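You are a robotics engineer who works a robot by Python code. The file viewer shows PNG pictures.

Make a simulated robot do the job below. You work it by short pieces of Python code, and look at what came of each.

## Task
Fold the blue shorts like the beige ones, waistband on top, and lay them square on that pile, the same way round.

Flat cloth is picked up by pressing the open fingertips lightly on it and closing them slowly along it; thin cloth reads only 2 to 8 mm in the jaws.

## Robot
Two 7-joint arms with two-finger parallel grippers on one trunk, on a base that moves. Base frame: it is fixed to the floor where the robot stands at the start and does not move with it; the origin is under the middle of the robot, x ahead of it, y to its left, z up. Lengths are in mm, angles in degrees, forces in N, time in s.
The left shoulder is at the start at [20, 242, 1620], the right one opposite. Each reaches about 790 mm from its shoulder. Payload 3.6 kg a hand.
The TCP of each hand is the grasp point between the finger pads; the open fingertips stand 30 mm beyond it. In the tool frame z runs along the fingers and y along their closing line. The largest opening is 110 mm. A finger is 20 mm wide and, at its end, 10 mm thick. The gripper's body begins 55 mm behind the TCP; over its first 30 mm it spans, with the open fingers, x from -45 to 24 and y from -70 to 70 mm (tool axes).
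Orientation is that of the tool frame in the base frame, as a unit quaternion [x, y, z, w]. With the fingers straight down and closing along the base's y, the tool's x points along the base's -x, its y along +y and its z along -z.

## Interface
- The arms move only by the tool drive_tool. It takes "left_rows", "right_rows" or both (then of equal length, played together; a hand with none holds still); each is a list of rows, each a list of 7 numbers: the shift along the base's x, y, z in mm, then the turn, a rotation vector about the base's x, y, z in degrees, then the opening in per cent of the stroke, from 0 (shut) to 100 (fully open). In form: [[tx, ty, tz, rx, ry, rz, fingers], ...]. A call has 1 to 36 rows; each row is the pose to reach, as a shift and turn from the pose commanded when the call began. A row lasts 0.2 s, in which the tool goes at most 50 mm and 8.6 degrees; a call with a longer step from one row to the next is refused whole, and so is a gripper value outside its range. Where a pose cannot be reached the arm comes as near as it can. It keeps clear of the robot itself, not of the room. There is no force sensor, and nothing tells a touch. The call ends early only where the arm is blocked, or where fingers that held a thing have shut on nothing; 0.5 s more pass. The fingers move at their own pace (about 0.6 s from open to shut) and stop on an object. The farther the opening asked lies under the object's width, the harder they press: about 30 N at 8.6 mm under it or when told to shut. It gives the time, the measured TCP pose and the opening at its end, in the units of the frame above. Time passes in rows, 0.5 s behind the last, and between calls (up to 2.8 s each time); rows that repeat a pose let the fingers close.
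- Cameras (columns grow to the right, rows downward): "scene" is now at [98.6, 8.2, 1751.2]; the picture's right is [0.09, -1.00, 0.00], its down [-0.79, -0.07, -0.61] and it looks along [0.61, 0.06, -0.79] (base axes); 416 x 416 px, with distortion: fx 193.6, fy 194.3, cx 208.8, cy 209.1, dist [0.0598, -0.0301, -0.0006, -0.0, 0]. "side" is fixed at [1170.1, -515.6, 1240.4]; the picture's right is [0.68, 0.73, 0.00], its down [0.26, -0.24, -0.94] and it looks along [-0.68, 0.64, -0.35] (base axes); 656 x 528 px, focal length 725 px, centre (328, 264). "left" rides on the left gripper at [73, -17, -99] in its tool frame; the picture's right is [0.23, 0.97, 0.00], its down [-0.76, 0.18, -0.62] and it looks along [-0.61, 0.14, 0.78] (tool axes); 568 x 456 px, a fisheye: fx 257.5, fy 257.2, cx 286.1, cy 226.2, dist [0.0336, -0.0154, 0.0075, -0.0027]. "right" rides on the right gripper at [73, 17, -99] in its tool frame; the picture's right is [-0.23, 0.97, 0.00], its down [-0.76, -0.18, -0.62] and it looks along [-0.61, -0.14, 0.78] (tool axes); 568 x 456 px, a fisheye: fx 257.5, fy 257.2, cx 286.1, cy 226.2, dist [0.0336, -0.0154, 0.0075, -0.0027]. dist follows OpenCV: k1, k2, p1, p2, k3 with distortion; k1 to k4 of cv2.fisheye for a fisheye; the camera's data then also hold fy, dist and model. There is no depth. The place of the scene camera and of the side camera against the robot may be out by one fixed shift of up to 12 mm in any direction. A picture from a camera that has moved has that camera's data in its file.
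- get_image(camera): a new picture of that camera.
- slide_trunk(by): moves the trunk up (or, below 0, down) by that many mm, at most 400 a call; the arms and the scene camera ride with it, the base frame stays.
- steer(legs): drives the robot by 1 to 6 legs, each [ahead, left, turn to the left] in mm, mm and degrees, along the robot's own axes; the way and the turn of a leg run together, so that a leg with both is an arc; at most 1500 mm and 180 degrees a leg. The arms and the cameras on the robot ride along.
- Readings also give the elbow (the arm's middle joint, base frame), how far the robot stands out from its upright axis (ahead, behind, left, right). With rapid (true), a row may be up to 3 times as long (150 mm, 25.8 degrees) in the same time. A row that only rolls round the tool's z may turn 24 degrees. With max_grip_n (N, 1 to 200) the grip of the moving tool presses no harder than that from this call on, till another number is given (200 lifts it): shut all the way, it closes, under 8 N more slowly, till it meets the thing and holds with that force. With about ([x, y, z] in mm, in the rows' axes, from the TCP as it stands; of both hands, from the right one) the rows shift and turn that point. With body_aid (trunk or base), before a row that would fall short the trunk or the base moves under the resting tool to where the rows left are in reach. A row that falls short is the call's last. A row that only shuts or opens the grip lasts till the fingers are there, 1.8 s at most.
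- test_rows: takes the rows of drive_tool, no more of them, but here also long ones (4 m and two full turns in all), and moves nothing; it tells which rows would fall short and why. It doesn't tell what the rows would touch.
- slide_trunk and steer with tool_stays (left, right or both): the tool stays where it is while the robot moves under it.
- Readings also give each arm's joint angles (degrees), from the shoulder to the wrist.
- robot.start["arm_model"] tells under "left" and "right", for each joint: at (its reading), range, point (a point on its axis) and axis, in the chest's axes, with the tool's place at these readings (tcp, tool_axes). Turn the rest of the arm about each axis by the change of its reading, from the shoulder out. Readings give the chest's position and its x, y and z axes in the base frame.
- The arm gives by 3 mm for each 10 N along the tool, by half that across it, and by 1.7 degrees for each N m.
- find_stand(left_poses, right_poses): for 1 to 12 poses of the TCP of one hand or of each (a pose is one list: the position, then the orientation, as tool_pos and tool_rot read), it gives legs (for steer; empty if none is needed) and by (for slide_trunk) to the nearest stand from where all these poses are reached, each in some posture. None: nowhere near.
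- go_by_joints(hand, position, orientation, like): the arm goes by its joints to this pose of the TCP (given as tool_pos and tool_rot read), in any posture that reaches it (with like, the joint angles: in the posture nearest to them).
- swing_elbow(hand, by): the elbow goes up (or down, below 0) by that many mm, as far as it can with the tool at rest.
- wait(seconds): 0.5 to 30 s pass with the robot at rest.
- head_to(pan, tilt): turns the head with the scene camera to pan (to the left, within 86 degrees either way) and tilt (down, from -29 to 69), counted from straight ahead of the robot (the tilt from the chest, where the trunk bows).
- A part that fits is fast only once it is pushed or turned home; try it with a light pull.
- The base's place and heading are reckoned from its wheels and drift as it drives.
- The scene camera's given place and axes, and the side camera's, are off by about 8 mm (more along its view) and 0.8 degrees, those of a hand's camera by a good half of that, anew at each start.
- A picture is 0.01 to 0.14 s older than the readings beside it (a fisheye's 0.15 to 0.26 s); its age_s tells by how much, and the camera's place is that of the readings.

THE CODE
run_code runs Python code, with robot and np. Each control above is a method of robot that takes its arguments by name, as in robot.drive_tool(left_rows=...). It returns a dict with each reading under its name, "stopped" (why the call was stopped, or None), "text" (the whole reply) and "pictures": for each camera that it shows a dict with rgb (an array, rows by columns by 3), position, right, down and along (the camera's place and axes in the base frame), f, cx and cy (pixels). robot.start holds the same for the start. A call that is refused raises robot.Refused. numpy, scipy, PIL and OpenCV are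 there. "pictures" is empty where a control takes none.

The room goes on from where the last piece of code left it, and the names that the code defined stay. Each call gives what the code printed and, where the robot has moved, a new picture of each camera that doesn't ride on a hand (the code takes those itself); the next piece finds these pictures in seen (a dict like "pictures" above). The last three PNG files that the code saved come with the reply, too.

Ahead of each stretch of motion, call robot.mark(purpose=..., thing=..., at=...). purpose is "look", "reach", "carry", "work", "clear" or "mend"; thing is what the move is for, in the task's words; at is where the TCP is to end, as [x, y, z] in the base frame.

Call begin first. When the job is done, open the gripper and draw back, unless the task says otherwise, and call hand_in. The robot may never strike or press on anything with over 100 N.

Request:
begin()

```text
The code runs in /workdir/runs/start0.
time: 0.0
left_tool_pos: [395.4, 226.6, 1143.6]
left_tool_rot: [-0.001, 1.0, -0.003, -0.003]
left_grip_width: 109.9
left_joint angles: [12.3, 9.7, -13.7, 87.8, 54.1, -120.9, 54.9]
left_elbow: [113.0, 288.0, 1324.8]
right_tool_pos: [375.2, -176.0, 1153.6]
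right_tool_rot: [-0.001, 1.0, 0.001, 0.004]
right_grip_width: 109.9
right_joint angles: [7.2, -4.4, -7.4, 93.7, 40.9, -125.9, 51.5]
right_elbow: [88.1, -214.0, 1316.2]
trunk travel left (down, up): [-734.0, 30.0]
robot x, y, heading: [0.6, -3.1, -0.0]
stands out: [460.0, 270.0, 350.0, 300.0]
chest position: [0.4, 0.1, 1620.2]
chest axes: [[1.0, 0.0, -0.0005], [0.0, 1.0, 0.0], [0.0005, 0.0, 1.0]]
head pan, tilt: [5.2, 52.5]
at 0 s; pictures: scene, side
```

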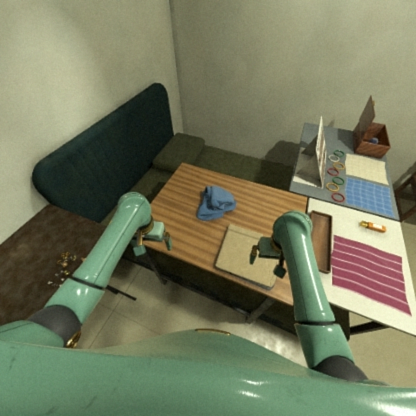

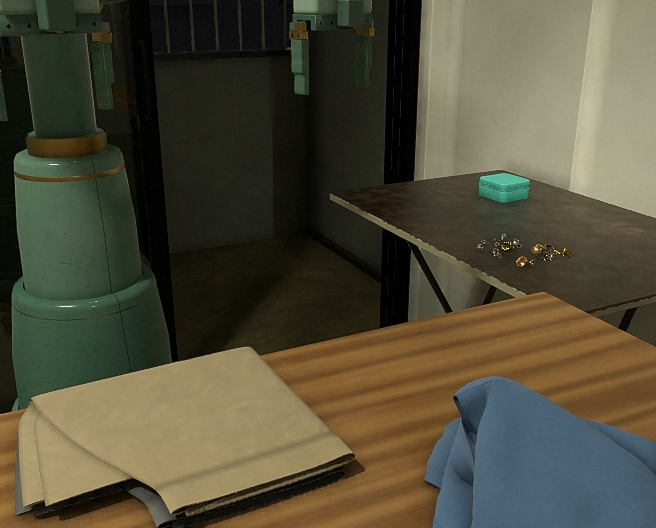

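```python
import cv2, json
from PIL import Image
print(robot.start.keys())
print(robot.start['arm_model'])
P={}
for c in ['scene','side','left','right']:
    r=robot.get_image(camera=c)
    p=r['pictures'][c]
    P[c]=p
    print(c,{k:v for k,v in p.items() if k!='rgb'})
def save(im,name,s=1,box=None):
    a=im if box is None else im[box[1]:box[3],box[0]:box[2]]
    if s!=1: a=cv2.resize(a,None,fx=s,fy=s,interpolation=cv2.INTER_CUBIC)
    Image.fromarray(a).save(name)
save(P['scene']['rgb'],'a.png',5,(130,140,350,320))
save(P['left']['rgb'],'b.png',2)
save(P['right']['rgb'],'c.png',2)
```

```text
dict_keys(['stopped', 'text', 'time', 'left_tool_pos', 'left_tool_rot', 'left_grip_width', 'left_joint angles', 'left_elbow', 'right_tool_pos', 'right_tool_rot', 'right_grip_width', 'right_joint angles', 'right_elbow', 'trunk travel left (down, up)', 'robot x, y, heading', 'stands out', 'chest position', 'chest axes', 'head pan, tilt', 'pictures', 'arm_model'])
{'left': {'at': [12.26, 9.74, -13.72, 87.81, 54.09, -120.89, 54.85], 'range': [[-66.0, 170.0], [-23.0, 147.0], [-147.0, 147.0], [2.0, 144.0], [-164.0, 164.0], [-164.0, 164.0], [-172.0, 172.0]], 'point': [[19.5, 173.6, 0.3], [19.5, 241.6, 0.3], [39.1, 257.5, -89.9], [112.8, 287.6, -295.3], [206.8, 271.9, -311.6], [395.8, 227.4, -286.0], [395.5, 227.1, -341.0]], 'axis': [[0.0, -1.0, 0.0], [0.9771, 0.0, 0.2126], [-0.2096, -0.1692, 0.963], [-0.1968, -0.9574, -0.2111], [-0.9651, 0.2271, -0.1304], [-0.7038, -0.4976, 0.507], [0.0059, 0.0054, 1.0]], 'slides': [False, False, False, False, False, False, False], 'tcp': [394.7, 226.4, -476.0], 'tool_axes': [[-1.0, -0.0025, 0.0059], [-0.0025, 1.0, -0.0054], [-0.0059, -0.0054, -1.0]]}, 'right': {'at': [7.22, -4.42, -7.37, 93.66, 40.9, -125.89, 51.52], 'range': [[-66.0, 170.0], [-23.0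, 147.0], [-147.0, 147.0], [2.0, 144.0], [-164.0, 164.0], [-164.0, 164.0], [-172.0, 172.0]], 'point': [[19.5, -173.7, 0.3], [19.5, -241.8, 0.2], [31.3, -234.6, -92.3], [87.4, -214.0, -304.4], [182.5, -200.2, -314.7], [373.0, -176.2, -276.0], [373.4, -176.1, -331.0]], 'axis': [[0.0, -1.0, 0.0], [-0.992, 0.0, -0.126], [0.1257, 0.0771, -0.9891], [0.1368, -0.9888, -0.0597], [0.9726, 0.1227, 0.1977], [0.6827, -0.5375, -0.495], [0.0084, 0.001, -1.0]], 'slides': [False, False, False, False, False, False, False], 'tcp': [374.6, -176.0, -466.0], 'tool_axes': [[-1.0, -0.0012, -0.0084], [-0.0012, 1.0, 0.001], [0.0084, 0.001, -1.0]]}}
scene {'position': array([  98.6,    8.2, 1751.2]), 'right': array([ 0.0913, -0.9958,  0.    ]), 'down': array([-0.7897, -0.0724, -0.6092]), 'along': array([ 0.6066,  0.0556, -0.793 ]), 'f': 193.6, 'cx': 208.8, 'cy': 209.1, 'fy': 194.3, 'dist': array([ 0.0598, -0.0301, -0.0006, -0.    ,  0.    ]), 'model': 'radial', 'age_s': 0.043}
side {'position': array([1170.1, -515.6, 1240.4]), 'right': array([0.6825, 0.7309, 0.    ]), 'down': array([ 0.2564, -0.2394, -0.9364]), 'along': array([-0.6844,  0.6391, -0.3508]), 'f': 725.3, 'cx': 328.0, 'cy': 264.0, 'age_s': 0.048}
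left {'position': array([ 322.6,  210.6, 1242.2]), 'right': array([-0.2298,  0.9732, -0.0052]), 'down': array([0.7654, 0.1841, 0.6167]), 'along': array([ 0.6012,  0.1378, -0.7871]), 'f': 257.5, 'cx': 286.1, 'cy': 226.2, 'fy': 257.2, 'dist': array([ 0.0336, -0.0154,  0.0075, -0.0027]), 'model': 'fisheye', 'age_s': 0.24}
right {'position': array([ 300.5, -158.1, 1251.3]), 'right': array([2.256e-01, 9.742e-01, 9.000e-04]), 'down': array([ 0.7572, -0.1759,  0.6291]), 'along': array([ 0.613 , -0.1413, -0.7773]), 'f': 257.5, 'cx': 286.1, 'cy': 226.2, 'fy': 257.2, 'dist': array([ 0.0336, -0.0154,  0.0075, -0.0027]), 'model': 'fisheye', 'age_s': 0.234}
at 0 s; pictures: a.png, b.png, c.png
```

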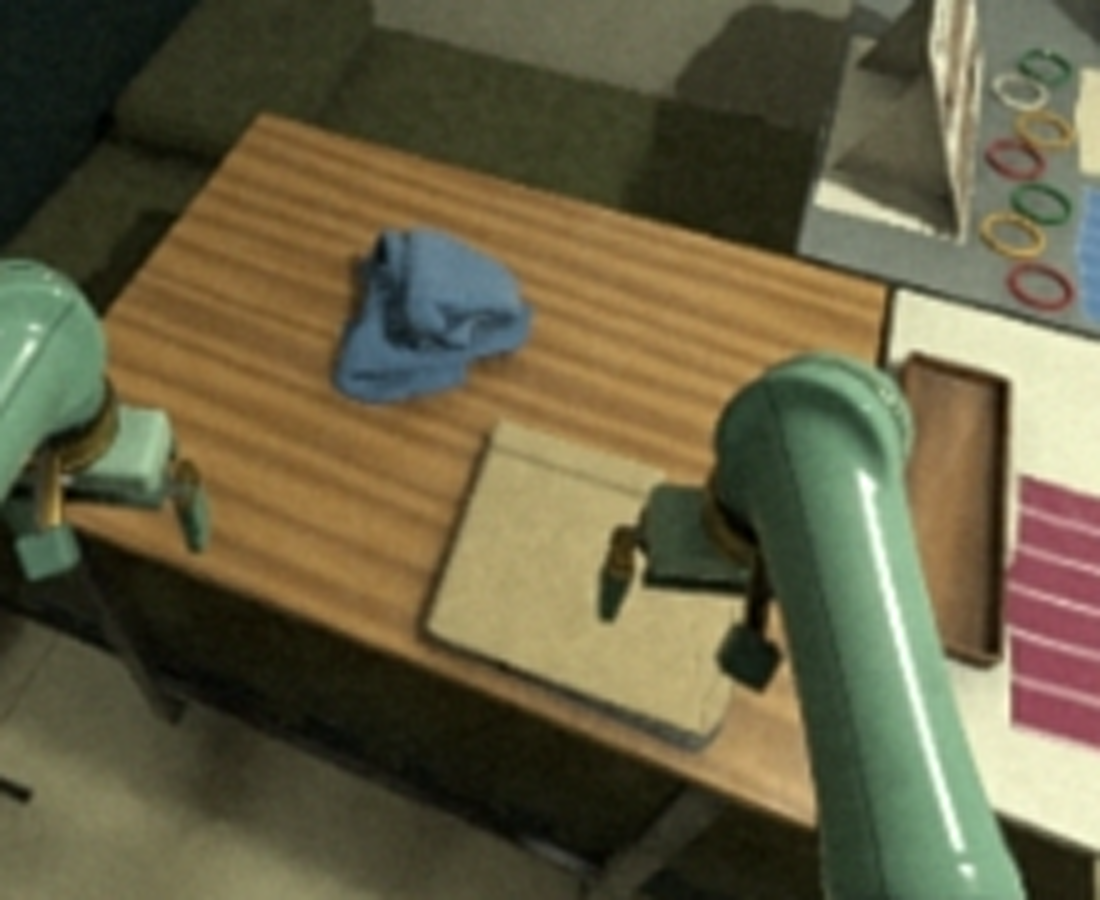

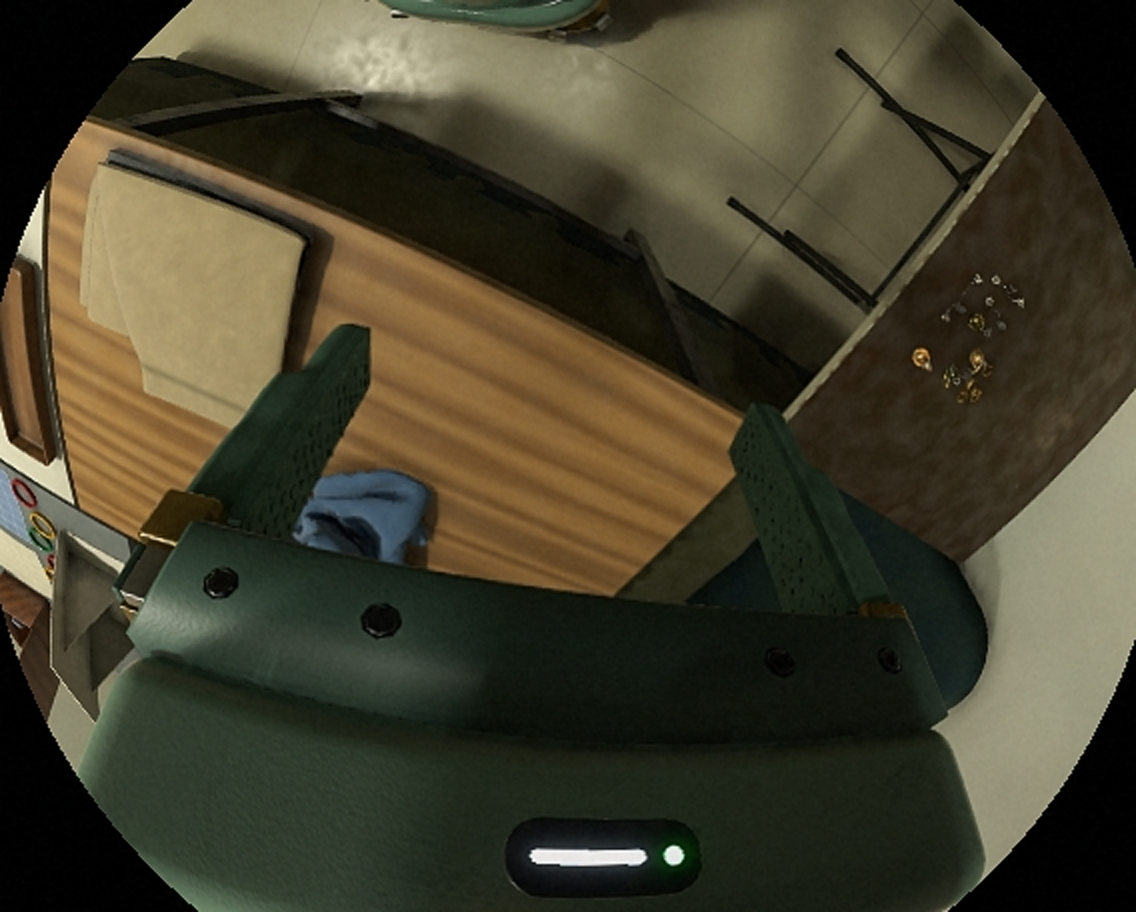

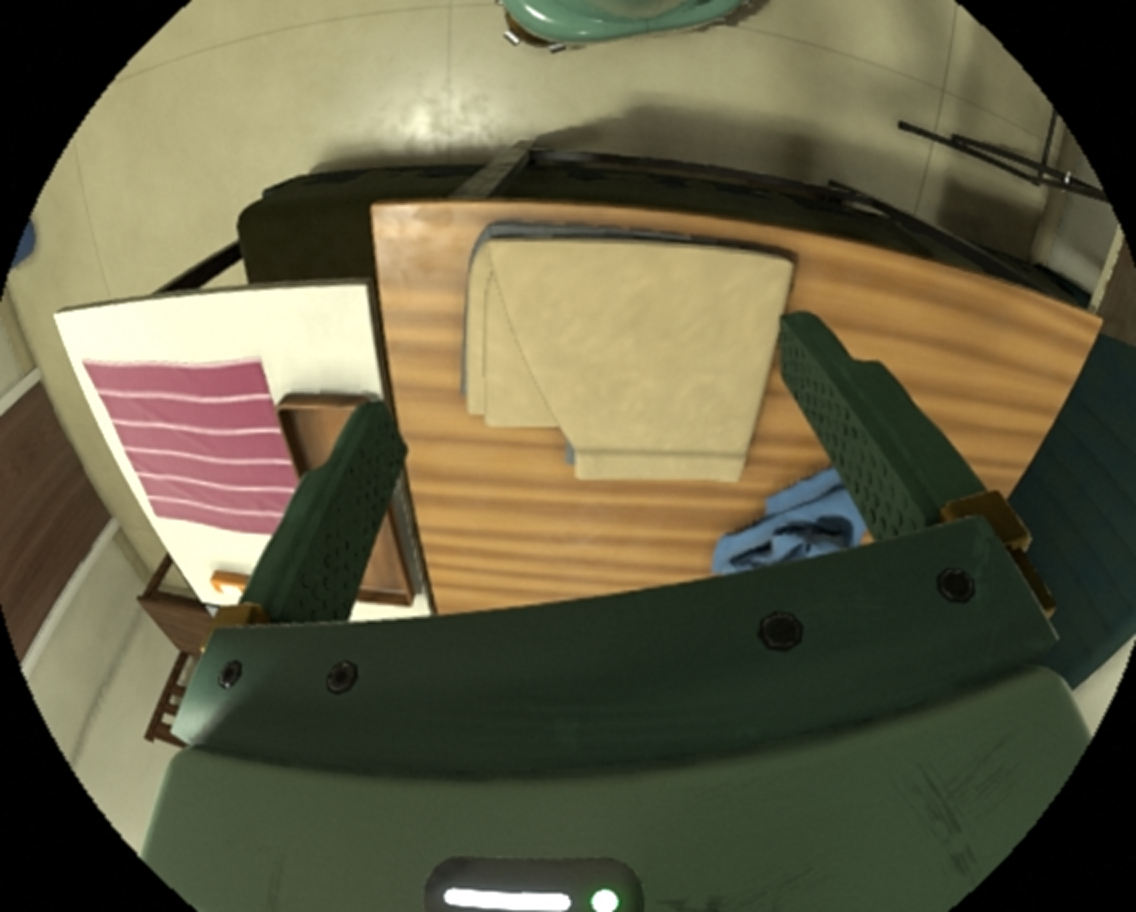

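```python
from scipy.spatial.transform import Rotation as R
def ray(p,u,v):
    K=np.array([[p['f'],0,p['cx']],[0,p.get('fy',p['f']),p['cy']],[0,0,1.]])
    pt=np.array([[[u,v]]],float)
    if p.get('model')=='fisheye':
        xd=(u-p['cx'])/p['f']; yd=(v-p['cy'])/p['fy']; td=np.hypot(xd,yd); t=td
        k=p['dist']
        for _ in range(30):
            t=td/(1+k[0]*t**2+k[1]*t**4+k[2]*t**6+k[3]*t**8)
        d=np.array([np.sin(t)*xd/max(td,1e-9),np.sin(t)*yd/max(td,1e-9),np.cos(t)])
    elif 'dist' in p:
        x,y=cv2.undistortPoints(pt,K,np.array(p['dist']))[0,0]; d=np.array([x,y,1])
    else:
        d=np.array([(u-p['cx'])/p['f'],(v-p['cy'])/p['f'],1])
    d=d[0]*p['right']+d[1]*p['down']+d[2]*p['along']
    return np.array(p['position'],float),d/np.linalg.norm(d)
def proj(p,X):
    X=np.asarray(X,float); D=X-p['position']
    x=D@p['right'];y=D@p['down'];z=D@p['along']
    if p.get('model')=='fisheye':
        r=np.hypot(x,y); t=np.arctan2(r,z); k=p['dist']
        td=t*(1+k[0]*t**2+k[1]*t**4+k[2]*t**6+k[3]*t**8)
        u=p['cx']+p['f']*td*x/np.maximum(r,1e-9); v=p['cy']+p['fy']*td*y/np.maximum(r,1e-9)
        u=np.where(t>1.4,-99,u)
    else:
        zz=np.where(z>1,z,1e-3); a=x/zz;b=y/zz
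        if 'dist' in p:
            k=p['dist']; r2=a*a+b*b; s=1+k[0]*r2+k[1]*r2**2+k[4]*r2**3
            a,b=a*s+2*k[2]*a*b+k[3]*(r2+2*a*a), b*s+k[2]*(r2+2*b*b)+2*k[3]*a*b
            a=np.where(r2>3,-99,a)
        u=p['cx']+p['f']*a; v=p['cy']+p.get('fy',p['f'])*b
    return np.stack([u,v],-1)
def onz(p,u,v,z):
    o,d=ray(p,u,v); return o+d*(z-o[2])/d[2]
def tri(*obs):
    A=np.zeros((3,3));b=np.zeros(3);rs=[]
    for p,u,v in obs:
        o,d=ray(p,u,v);M=np.eye(3)-np.outer(d,d);A+=M;b+=M@o;rs.append((o,M))
    X=np.linalg.solve(A,b)
    return X.round(1),[round(float(np.linalg.norm(M@(X-o))),1) for o,M in rs]
S=lambda u,v:(130+(u+.5)/5-.5,140+(v+.5)/5-.5)
print('near-left corner',tri((P['right'],551.3,160),(P['side'],545,292)))
print('pile near-left',tri((P['right'],395.5,130),(P['left'],153,120),(P['side'],250,347),(P['scene'],*S(428,627))))
print('pile far-left',tri((P['right'],371,239),(P['side'],355,455),(P['scene'],*S(500,423))))
print('pile waistband right',tri((P['right'],288,238),(P['side'],171,514),(P['left'],72.5,196)))
print('pile near right',tri((P['right'],245,120),(P['side'],31,398),(P['left'],51,82)))
save(P['side']['rgb'],'a.png',3,(0,330,400,528))
save(P['side']['rgb'],'b.png',4,(400,350,656,528))
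save(P['right']['rgb'],'c.png',5,(210,90,450,310))
```

```text
near-left corner (array([600. , 521.9, 778.8]), [10.7, 10.7])
pile near-left (array([472.2,   3. , 806.5]), [6.2, 6.7, 9.0, 7.3])
pile far-left (array([730.9, -56.8, 799.3]), [11.5, 10.0, 3.0])
pile waistband right (array([ 687.3, -250.8,  804. ]), [7.8, 6.0, 3.0])
pile near right (array([ 403.3, -263.4,  803.2]), [7.5, 5.0, 4.0])
at 0 s; pictures: a.png, b.png, c.png
```

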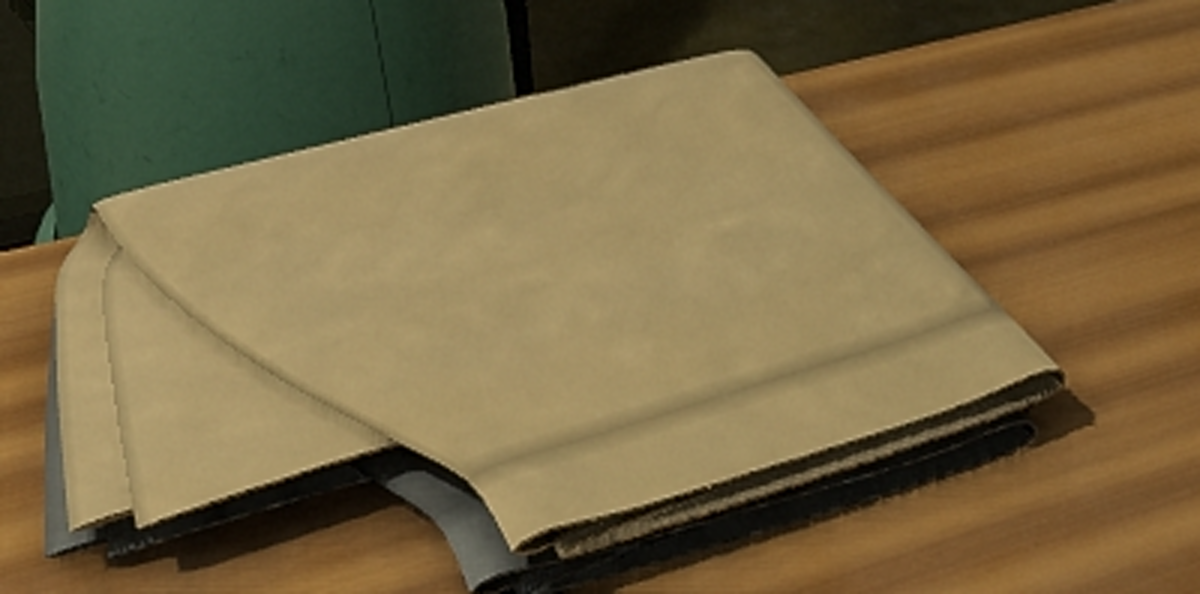

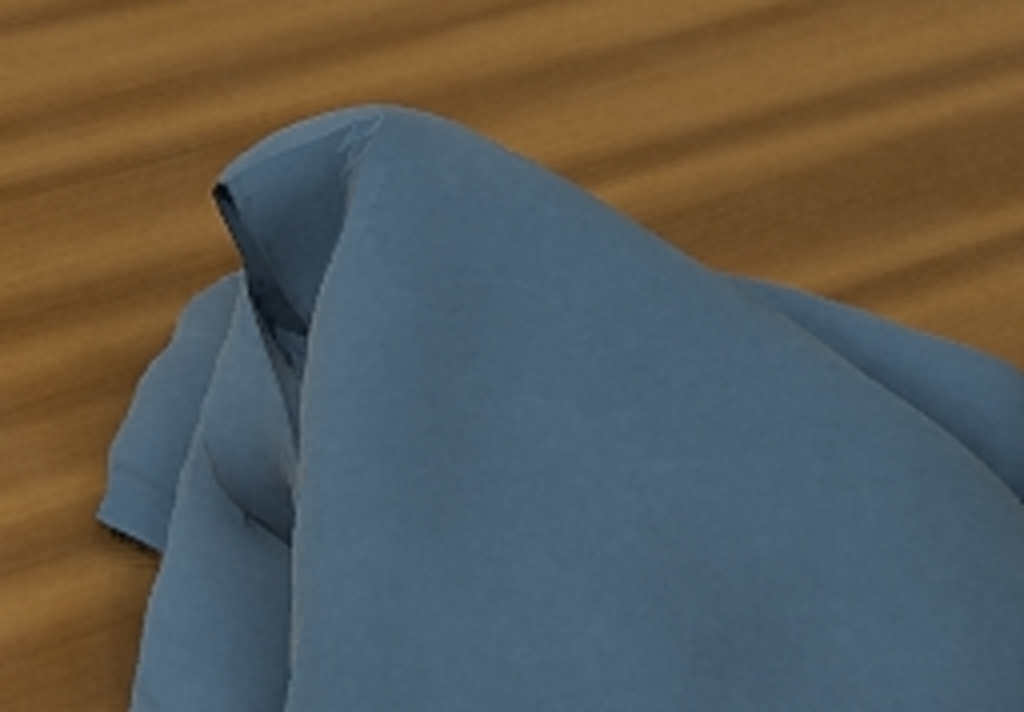

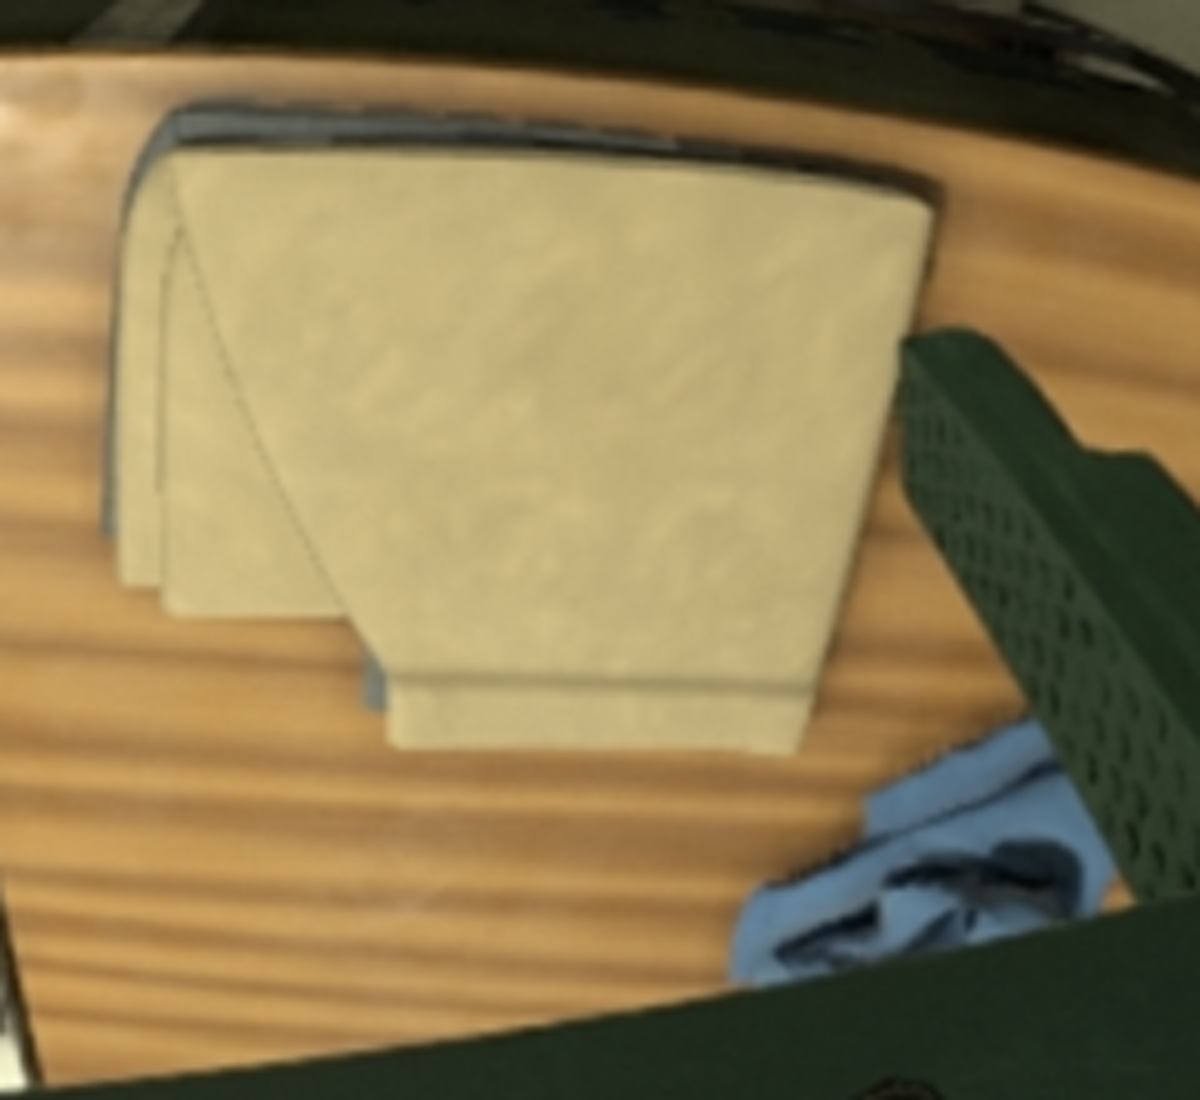

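```python
def ortho(p,z,xr=(250,1350),yr=(-600,650),s=0.8,grid=100):
    xs=np.arange(xr[1],xr[0],-1/s); ys=np.arange(yr[1],yr[0],-1/s)
    Y,X=np.meshgrid(ys,xs)
    uv=proj(p,np.stack([X,Y,np.full_like(X,z)],-1)).astype(np.float32)
    im=cv2.remap(p['rgb'],uv[...,0],uv[...,1],cv2.INTER_CUBIC)
    if grid:
        ov=im.copy()
        for x in range(int(np.ceil(xr[0]/grid))*grid,int(xr[1])+1,grid):
            r=int((xr[1]-x)*s); cv2.line(ov,(0,r),(im.shape[1],r),(255,255,255),1)
        for y in range(int(np.ceil(yr[0]/grid))*grid,int(yr[1])+1,grid):
            c=int((yr[1]-y)*s); cv2.line(ov,(c,0),(c,im.shape[0]),(255,255,255),1)
        im=cv2.addWeighted(im,.75,ov,.25,0)
        for x in range(int(np.ceil(xr[0]/grid))*grid,int(xr[1])+1,grid):
            cv2.putText(im,str(x),(2,int((xr[1]-x)*s)-2),0,.4,(255,255,0),1)
        for y in range(int(np.ceil(yr[0]/grid))*grid,int(yr[1])+1,grid):
            cv2.putText(im,str(y),(int((yr[1]-y)*s)+2,12),0,.4,(255,255,0),1)
    return im
save(ortho(P['scene'],780),'a.png')
save(ortho(P['right'],780),'b.png')
save(ortho(P['left'],780),'c.png')
```

```text
at 0 s; pictures: a.png, b.png, c.png
```

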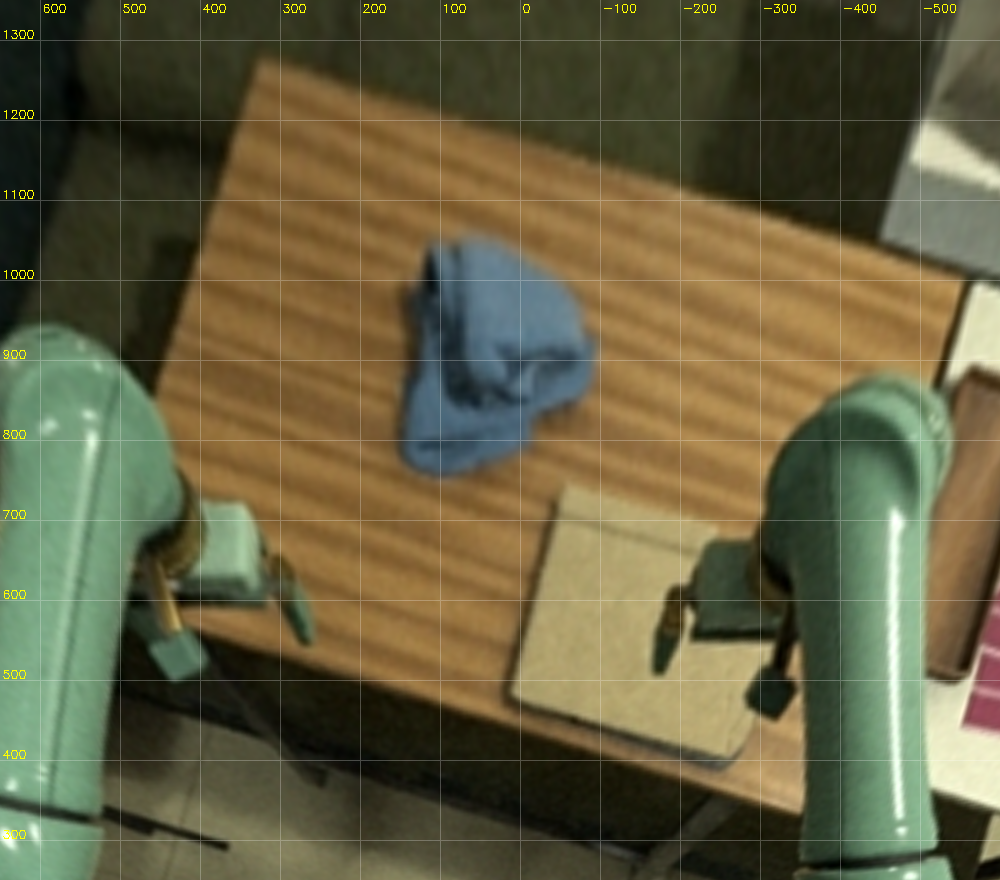

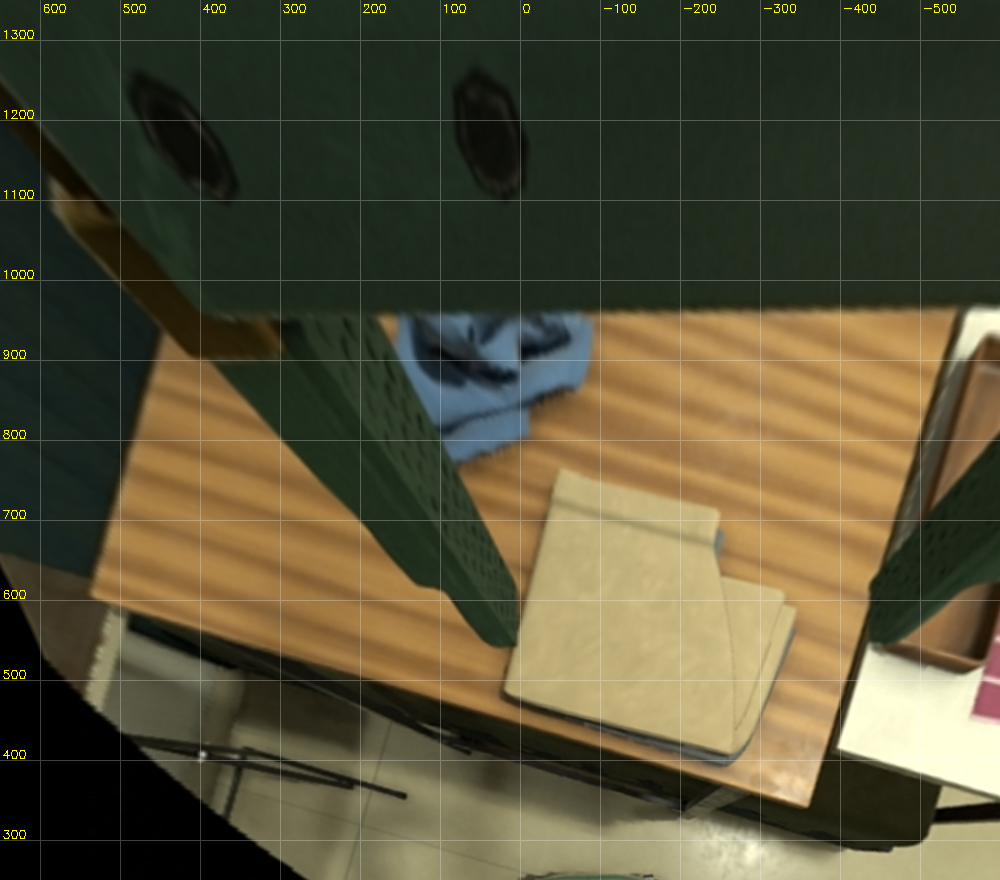

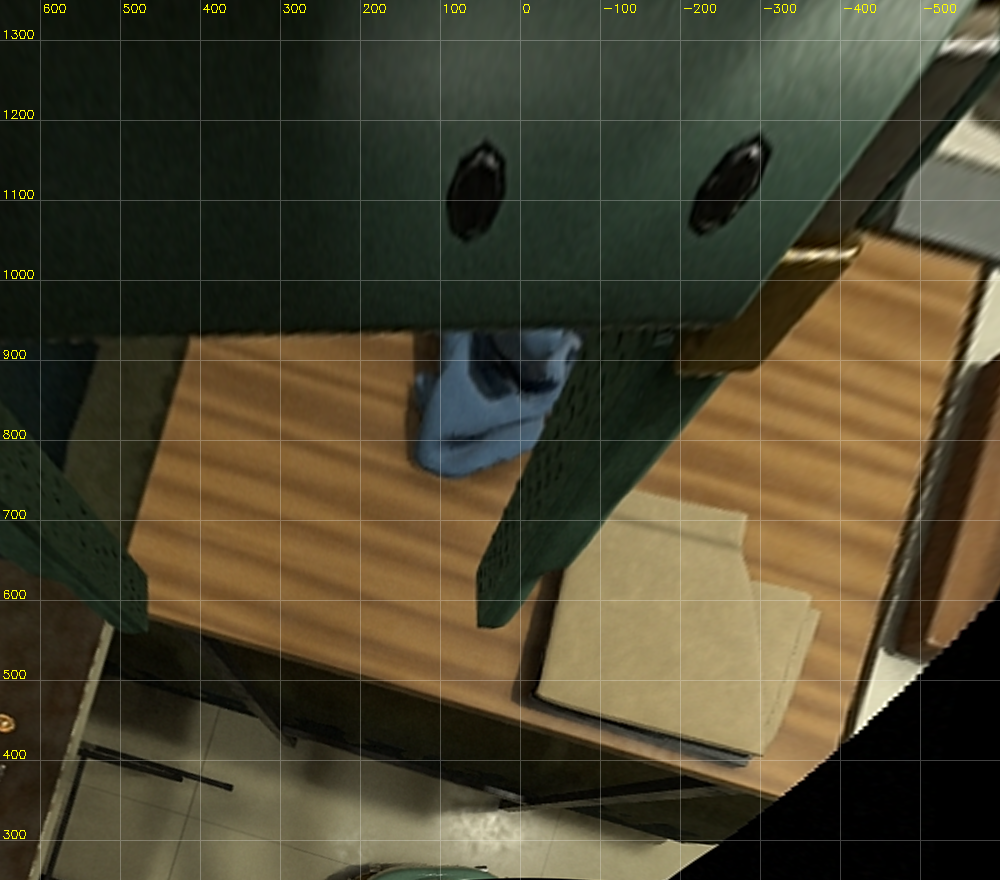

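```python
save(ortho(P['left'],0,(-500,1200),(-900,1400),0.45,200),'a.png')
save(ortho(P['right'],0,(-500,1200),(-900,1400),0.45,200),'b.png')
save(ortho(P['left'],760,(-300,1000),(-500,1400),0.55,100),'c.png')
```

```text
at 0 s; pictures: a.png, b.png, c.png
```

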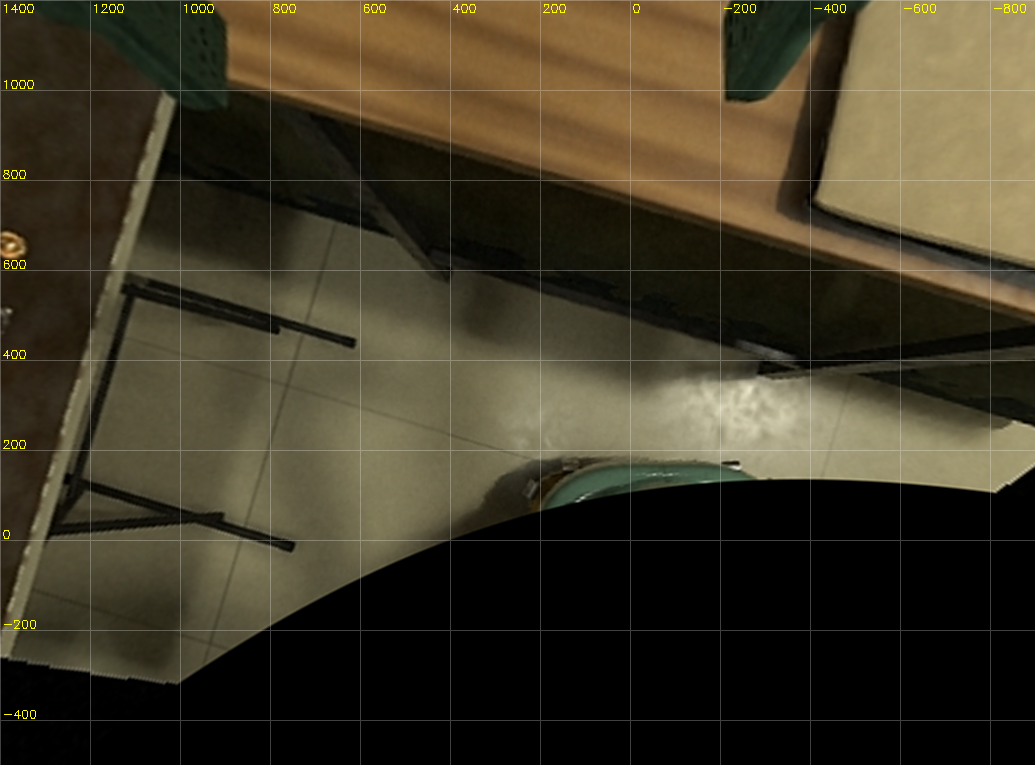

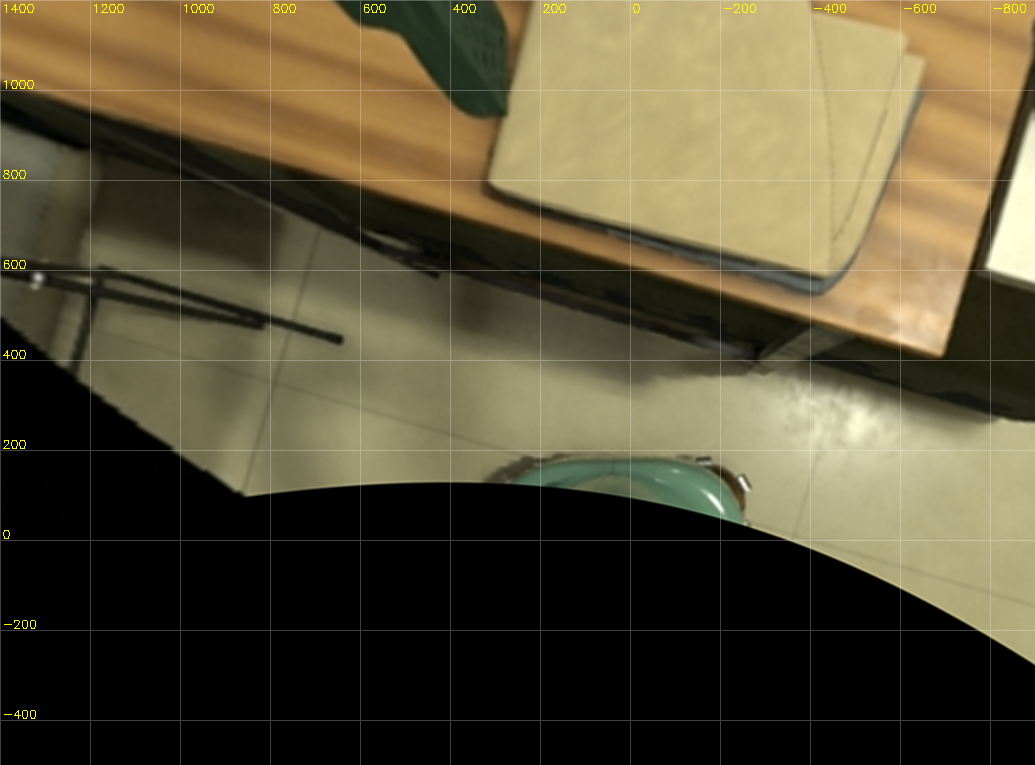

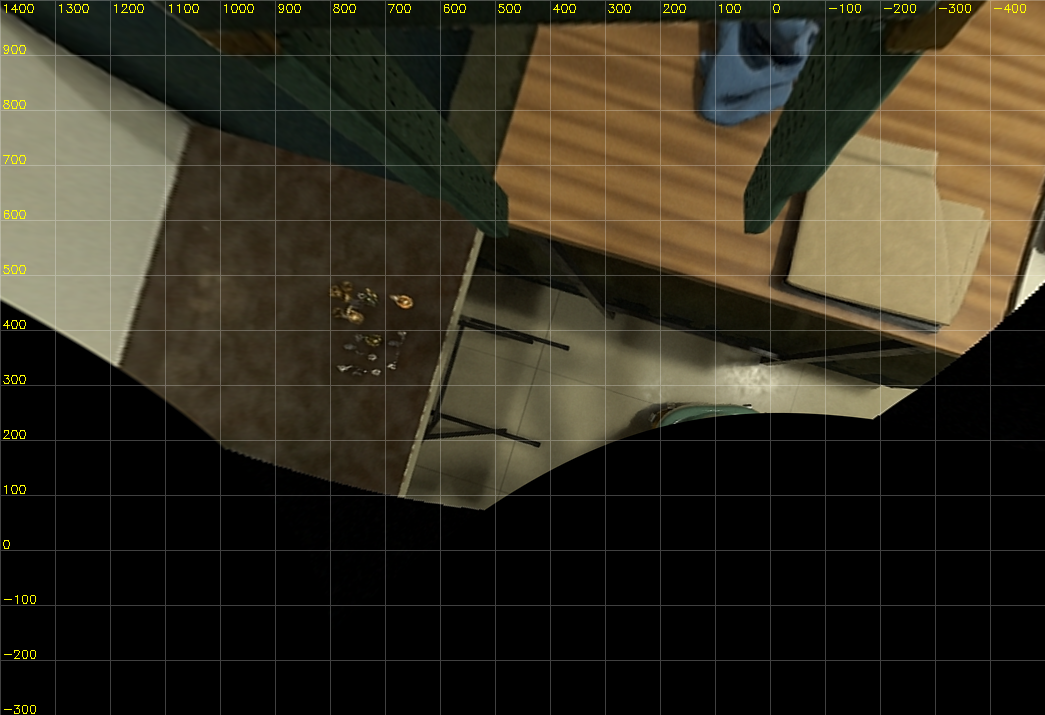

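```python
# table edge from the right + scene cameras
for nm,p,pts in [('right',P['right'],[(186,102.5),(551.3,160)]),('scene',P['scene'],[S(262,113),S(888,286)])]:
    for z in (770,780):
        a,b=[onz(p,*q,z) for q in pts]; d=b-a
        print(nm,z,a.round(),b.round(),np.linalg.norm(d).round(),np.degrees(np.arctan2(d[0],d[1])).round(2))
AM=robot.start['arm_model']
def fk(hand,q):
    m=AM[hand]; Rm=np.eye(3); t=np.zeros(3); pts=[]
    for i in range(7):
        ax=np.array(m['axis'][i]);ax=ax/np.linalg.norm(ax); pt=np.array(m['point'][i])
        pts.append(Rm@pt+t)
        Ri=R.from_rotvec(ax*np.radians(q[i]-m['at'][i])).as_matrix()
        t=Rm@(pt-Ri@pt)+t; Rm=Rm@Ri
    return Rm@np.array(m['tcp'])+t, Rm@np.array(m['tool_axes']).T, pts
from scipy.optimize import least_squares
def ik(hand,pos,Rt,q0=None,w=0.02):
    m=AM[hand]; lo,hi=np.array(m['range']).T
    q0=np.array(m['at'] if q0 is None else q0,float); q0=np.clip(q0,lo+3.1,hi-3.1)
    def f(q):
        p,Rm,_=fk(hand,q)
        return np.r_[p-pos,np.degrees(R.from_matrix(Rm@Rt.T).as_rotvec())*3,w*(q-q0)]
    s=least_squares(f,q0,bounds=(lo+3,hi-3))
    return s.x,np.linalg.norm(s.fun[:3]),np.linalg.norm(s.fun[3:6])/3,fk(hand,s.x)[2][3]
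R0=np.diag([-1.,1,-1])
def Rt(yaw=0,lean=0,roll=0,az=0):
    # fingers down, turned by yaw about vertical; then leaned by 'lean' toward azimuth az
    axis=np.array([np.sin(np.radians(az)),-np.cos(np.radians(az)),0])
    return R.from_rotvec(axis*np.radians(lean)).as_matrix()@R.from_euler('z',yaw,degrees=True).as_matrix()@R0
for zc in (1350,1270,1200):
  for lean in (0,25,45):
    ok=[]
    for x in range(200,800,25):
        q,e,er,el=ik('left',np.array([x,150,810-zc]),Rt(0,lean))
        if e<2 and er<1: ok.append((x,round(el[2]+zc)))
    print(zc,lean,ok[0],ok[-1],min(o[1] for o in ok))
```

```text
right 770 [ 344. -362.  770.] [614. 554. 770.] 955.0 16.44
right 780 [ 343. -358.  780.] [607. 539. 780.] 935.0 16.44
scene 770 [1288.  327.  770.] [1010. -563.  770.] 932.0 -162.69
scene 780 [1276.  324.  780.] [1001. -557.  780.] 923.0 -162.69
1350 0 (200, 1049) (500, 1152) 1039
1350 25 (200, 1070) (550, 1113) 1043
1350 45 (200, 1078) (575, 1103) 1044
1270 0 (200, 969) (550, 1117) 957
1270 25 (200, 997) (600, 1061) 963
1270 45 (200, 1013) (650, 1082) 967
1200 0 (200, 909) (575, 1060) 893
1200 25 (200, 924) (650, 1057) 890
1200 45 (200, 949) (675, 1014) 898
at 0 s; pictures: none, as the robot has not moved
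```

```python
TH=-16.7
RT=R.from_euler('z',TH,degrees=True).as_matrix()   # table frame (u,v,z) -> base
B=lambda p: RT@np.asarray(p,float)
T=lambda p: RT.T@np.asarray(p,float)
ST=dict(robot.start)
def upd(r):
    for k,v in r.items():
        if k not in('pictures','text'): ST[k]=v
    return r
def pose(h):
    return T(ST[h+'_tool_pos']), RT.T@R.from_quat(ST[h+'_tool_rot']).as_matrix()
def status():
    x,y,hd=ST['robot x, y, heading']
    print('t',ST['time'],'stopped',ST['stopped'],'base uv',T([x,y,0])[:2].round(),'hd',round(hd-TH,1),'chest z',ST['chest position'][2])
    for h in('left','right'):
        p,Rm=pose(h); print(h,p.round(1),'z',Rm[:,2].round(2),'y',Rm[:,1].round(2),'w',ST[h+'_grip_width'],'q',ST[h+'_joint angles'],'elb',T(ST[h+'_elbow']).round())
def tcam(p):
    q=dict(p)
    for k in('position','right','down','along'): q[k]=T(p[k])
    return q
def cam(c): return tcam(robot.get_image(camera=c)['pictures'][c])
P0={k:tcam(v) for k,v in P.items()}
def leg_to(u,v,hd):
    x,y,h=ST['robot x, y, heading']; tgt=B([u,v,0]); dth=hd+TH-h
    d=R.from_euler('z',-h,degrees=True).as_matrix()@(tgt-np.array([x,y,0]))
    t=np.radians(dth)
    V=np.eye(2) if abs(t)<1e-4 else np.array([[np.sin(t),-(1-np.cos(t))],[1-np.cos(t),np.sin(t)]])/t
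    a=np.linalg.solve(V,d[:2]); return [float(a[0]),float(a[1]),float(dth)]
lg=leg_to(210,300,0); print(lg)
robot.mark(purpose='reach',thing='blue shorts',at=B([780,300,1000]).tolist())
r=upd(robot.steer(legs=[lg])); print(r['text']); status()
```

```text
[251.1841555704904, 270.2593506756093, -16.7]
time: 7.8
left_tool_pos: [681.4, 321.1, 1143.6]
left_tool_rot: [0.122, 0.993, -0.002, -0.004]
left_grip_width: 109.9
left_joint angles: [12.3, 9.7, -13.7, 87.9, 54.2, -121.1, 55.0]
left_elbow: [423.1, 449.0, 1324.0]
right_tool_pos: [563.7, -63.9, 1153.7]
right_tool_rot: [0.123, 0.992, 0.0, 0.004]
right_grip_width: 109.9
right_joint angles: [8.0, -0.1, -11.8, 93.7, 46.2, -126.3, 56.6]
right_elbow: [274.1, -52.2, 1314.8]
trunk travel left (down, up): [-733.0, 30.0]
robot x, y, heading: [240.3, 199.7, -13.9]
stands out: [460.0, 330.0, 350.0, 300.0]
chest position: [243.6, 197.8, 1619.5]
chest axes: [[0.9698, -0.244, -0.0005], [0.244, 0.9698, 0.0], [0.0005, -0.0001, 1.0]]
head pan, tilt: [5.2, 52.5]
stopped in leg 1: the robot was blocked (the scanner: something stands in the base's way); the commanded pose is now the measured one
t 7.8 stopped stopped in leg 1: the robot was blocked (the scanner: something stands in the base's way); the commanded pose is now the measured one base uv [173. 260.] hd 2.8 chest z 1619.5
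left [ 560.4  503.4 1143.6] z [-0.01 -0.01 -1.  ] y [-0.05  1.   -0.  ] w 109.9 q [12.3, 9.7, -13.7, 87.9, 54.2, -121.1, 55.0] elb [ 276.  552. 1324.]
right [ 558.3  100.8 1153.7] z [ 0.01  0.   -1.  ] y [-0.04  1.    0.  ] w 109.9 q [8.0, -0.1, -11.8, 93.7, 46.2, -126.3, 56.6] elb [ 278.   29. 1315.]
at 8 s; pictures: scene, side
```

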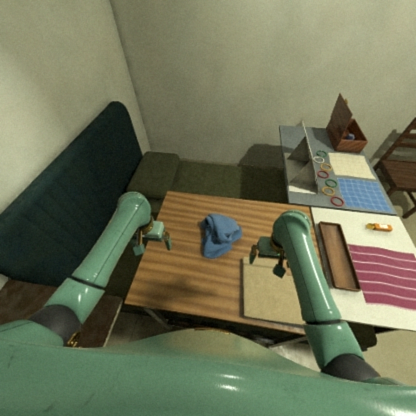

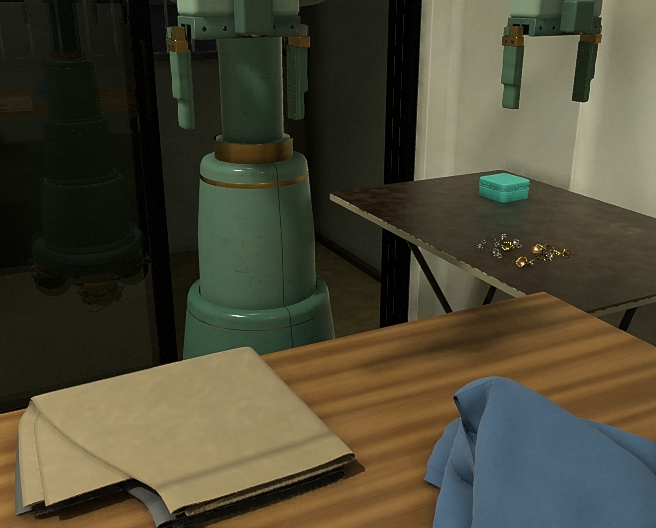

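```python
L=cam('left');Rr=cam('right');Sc=cam('scene')
save(L['rgb'],'a.png',2); save(Rr['rgb'],'b.png',2)
save(np.vstack([ortho(L,0,(100,800),(-400,1100),0.6,100),ortho(Rr,0,(100,800),(-400,1100),0.6,100)]),'c.png')
```

```text
at 8 s; pictures: a.png, b.png, c.png
```

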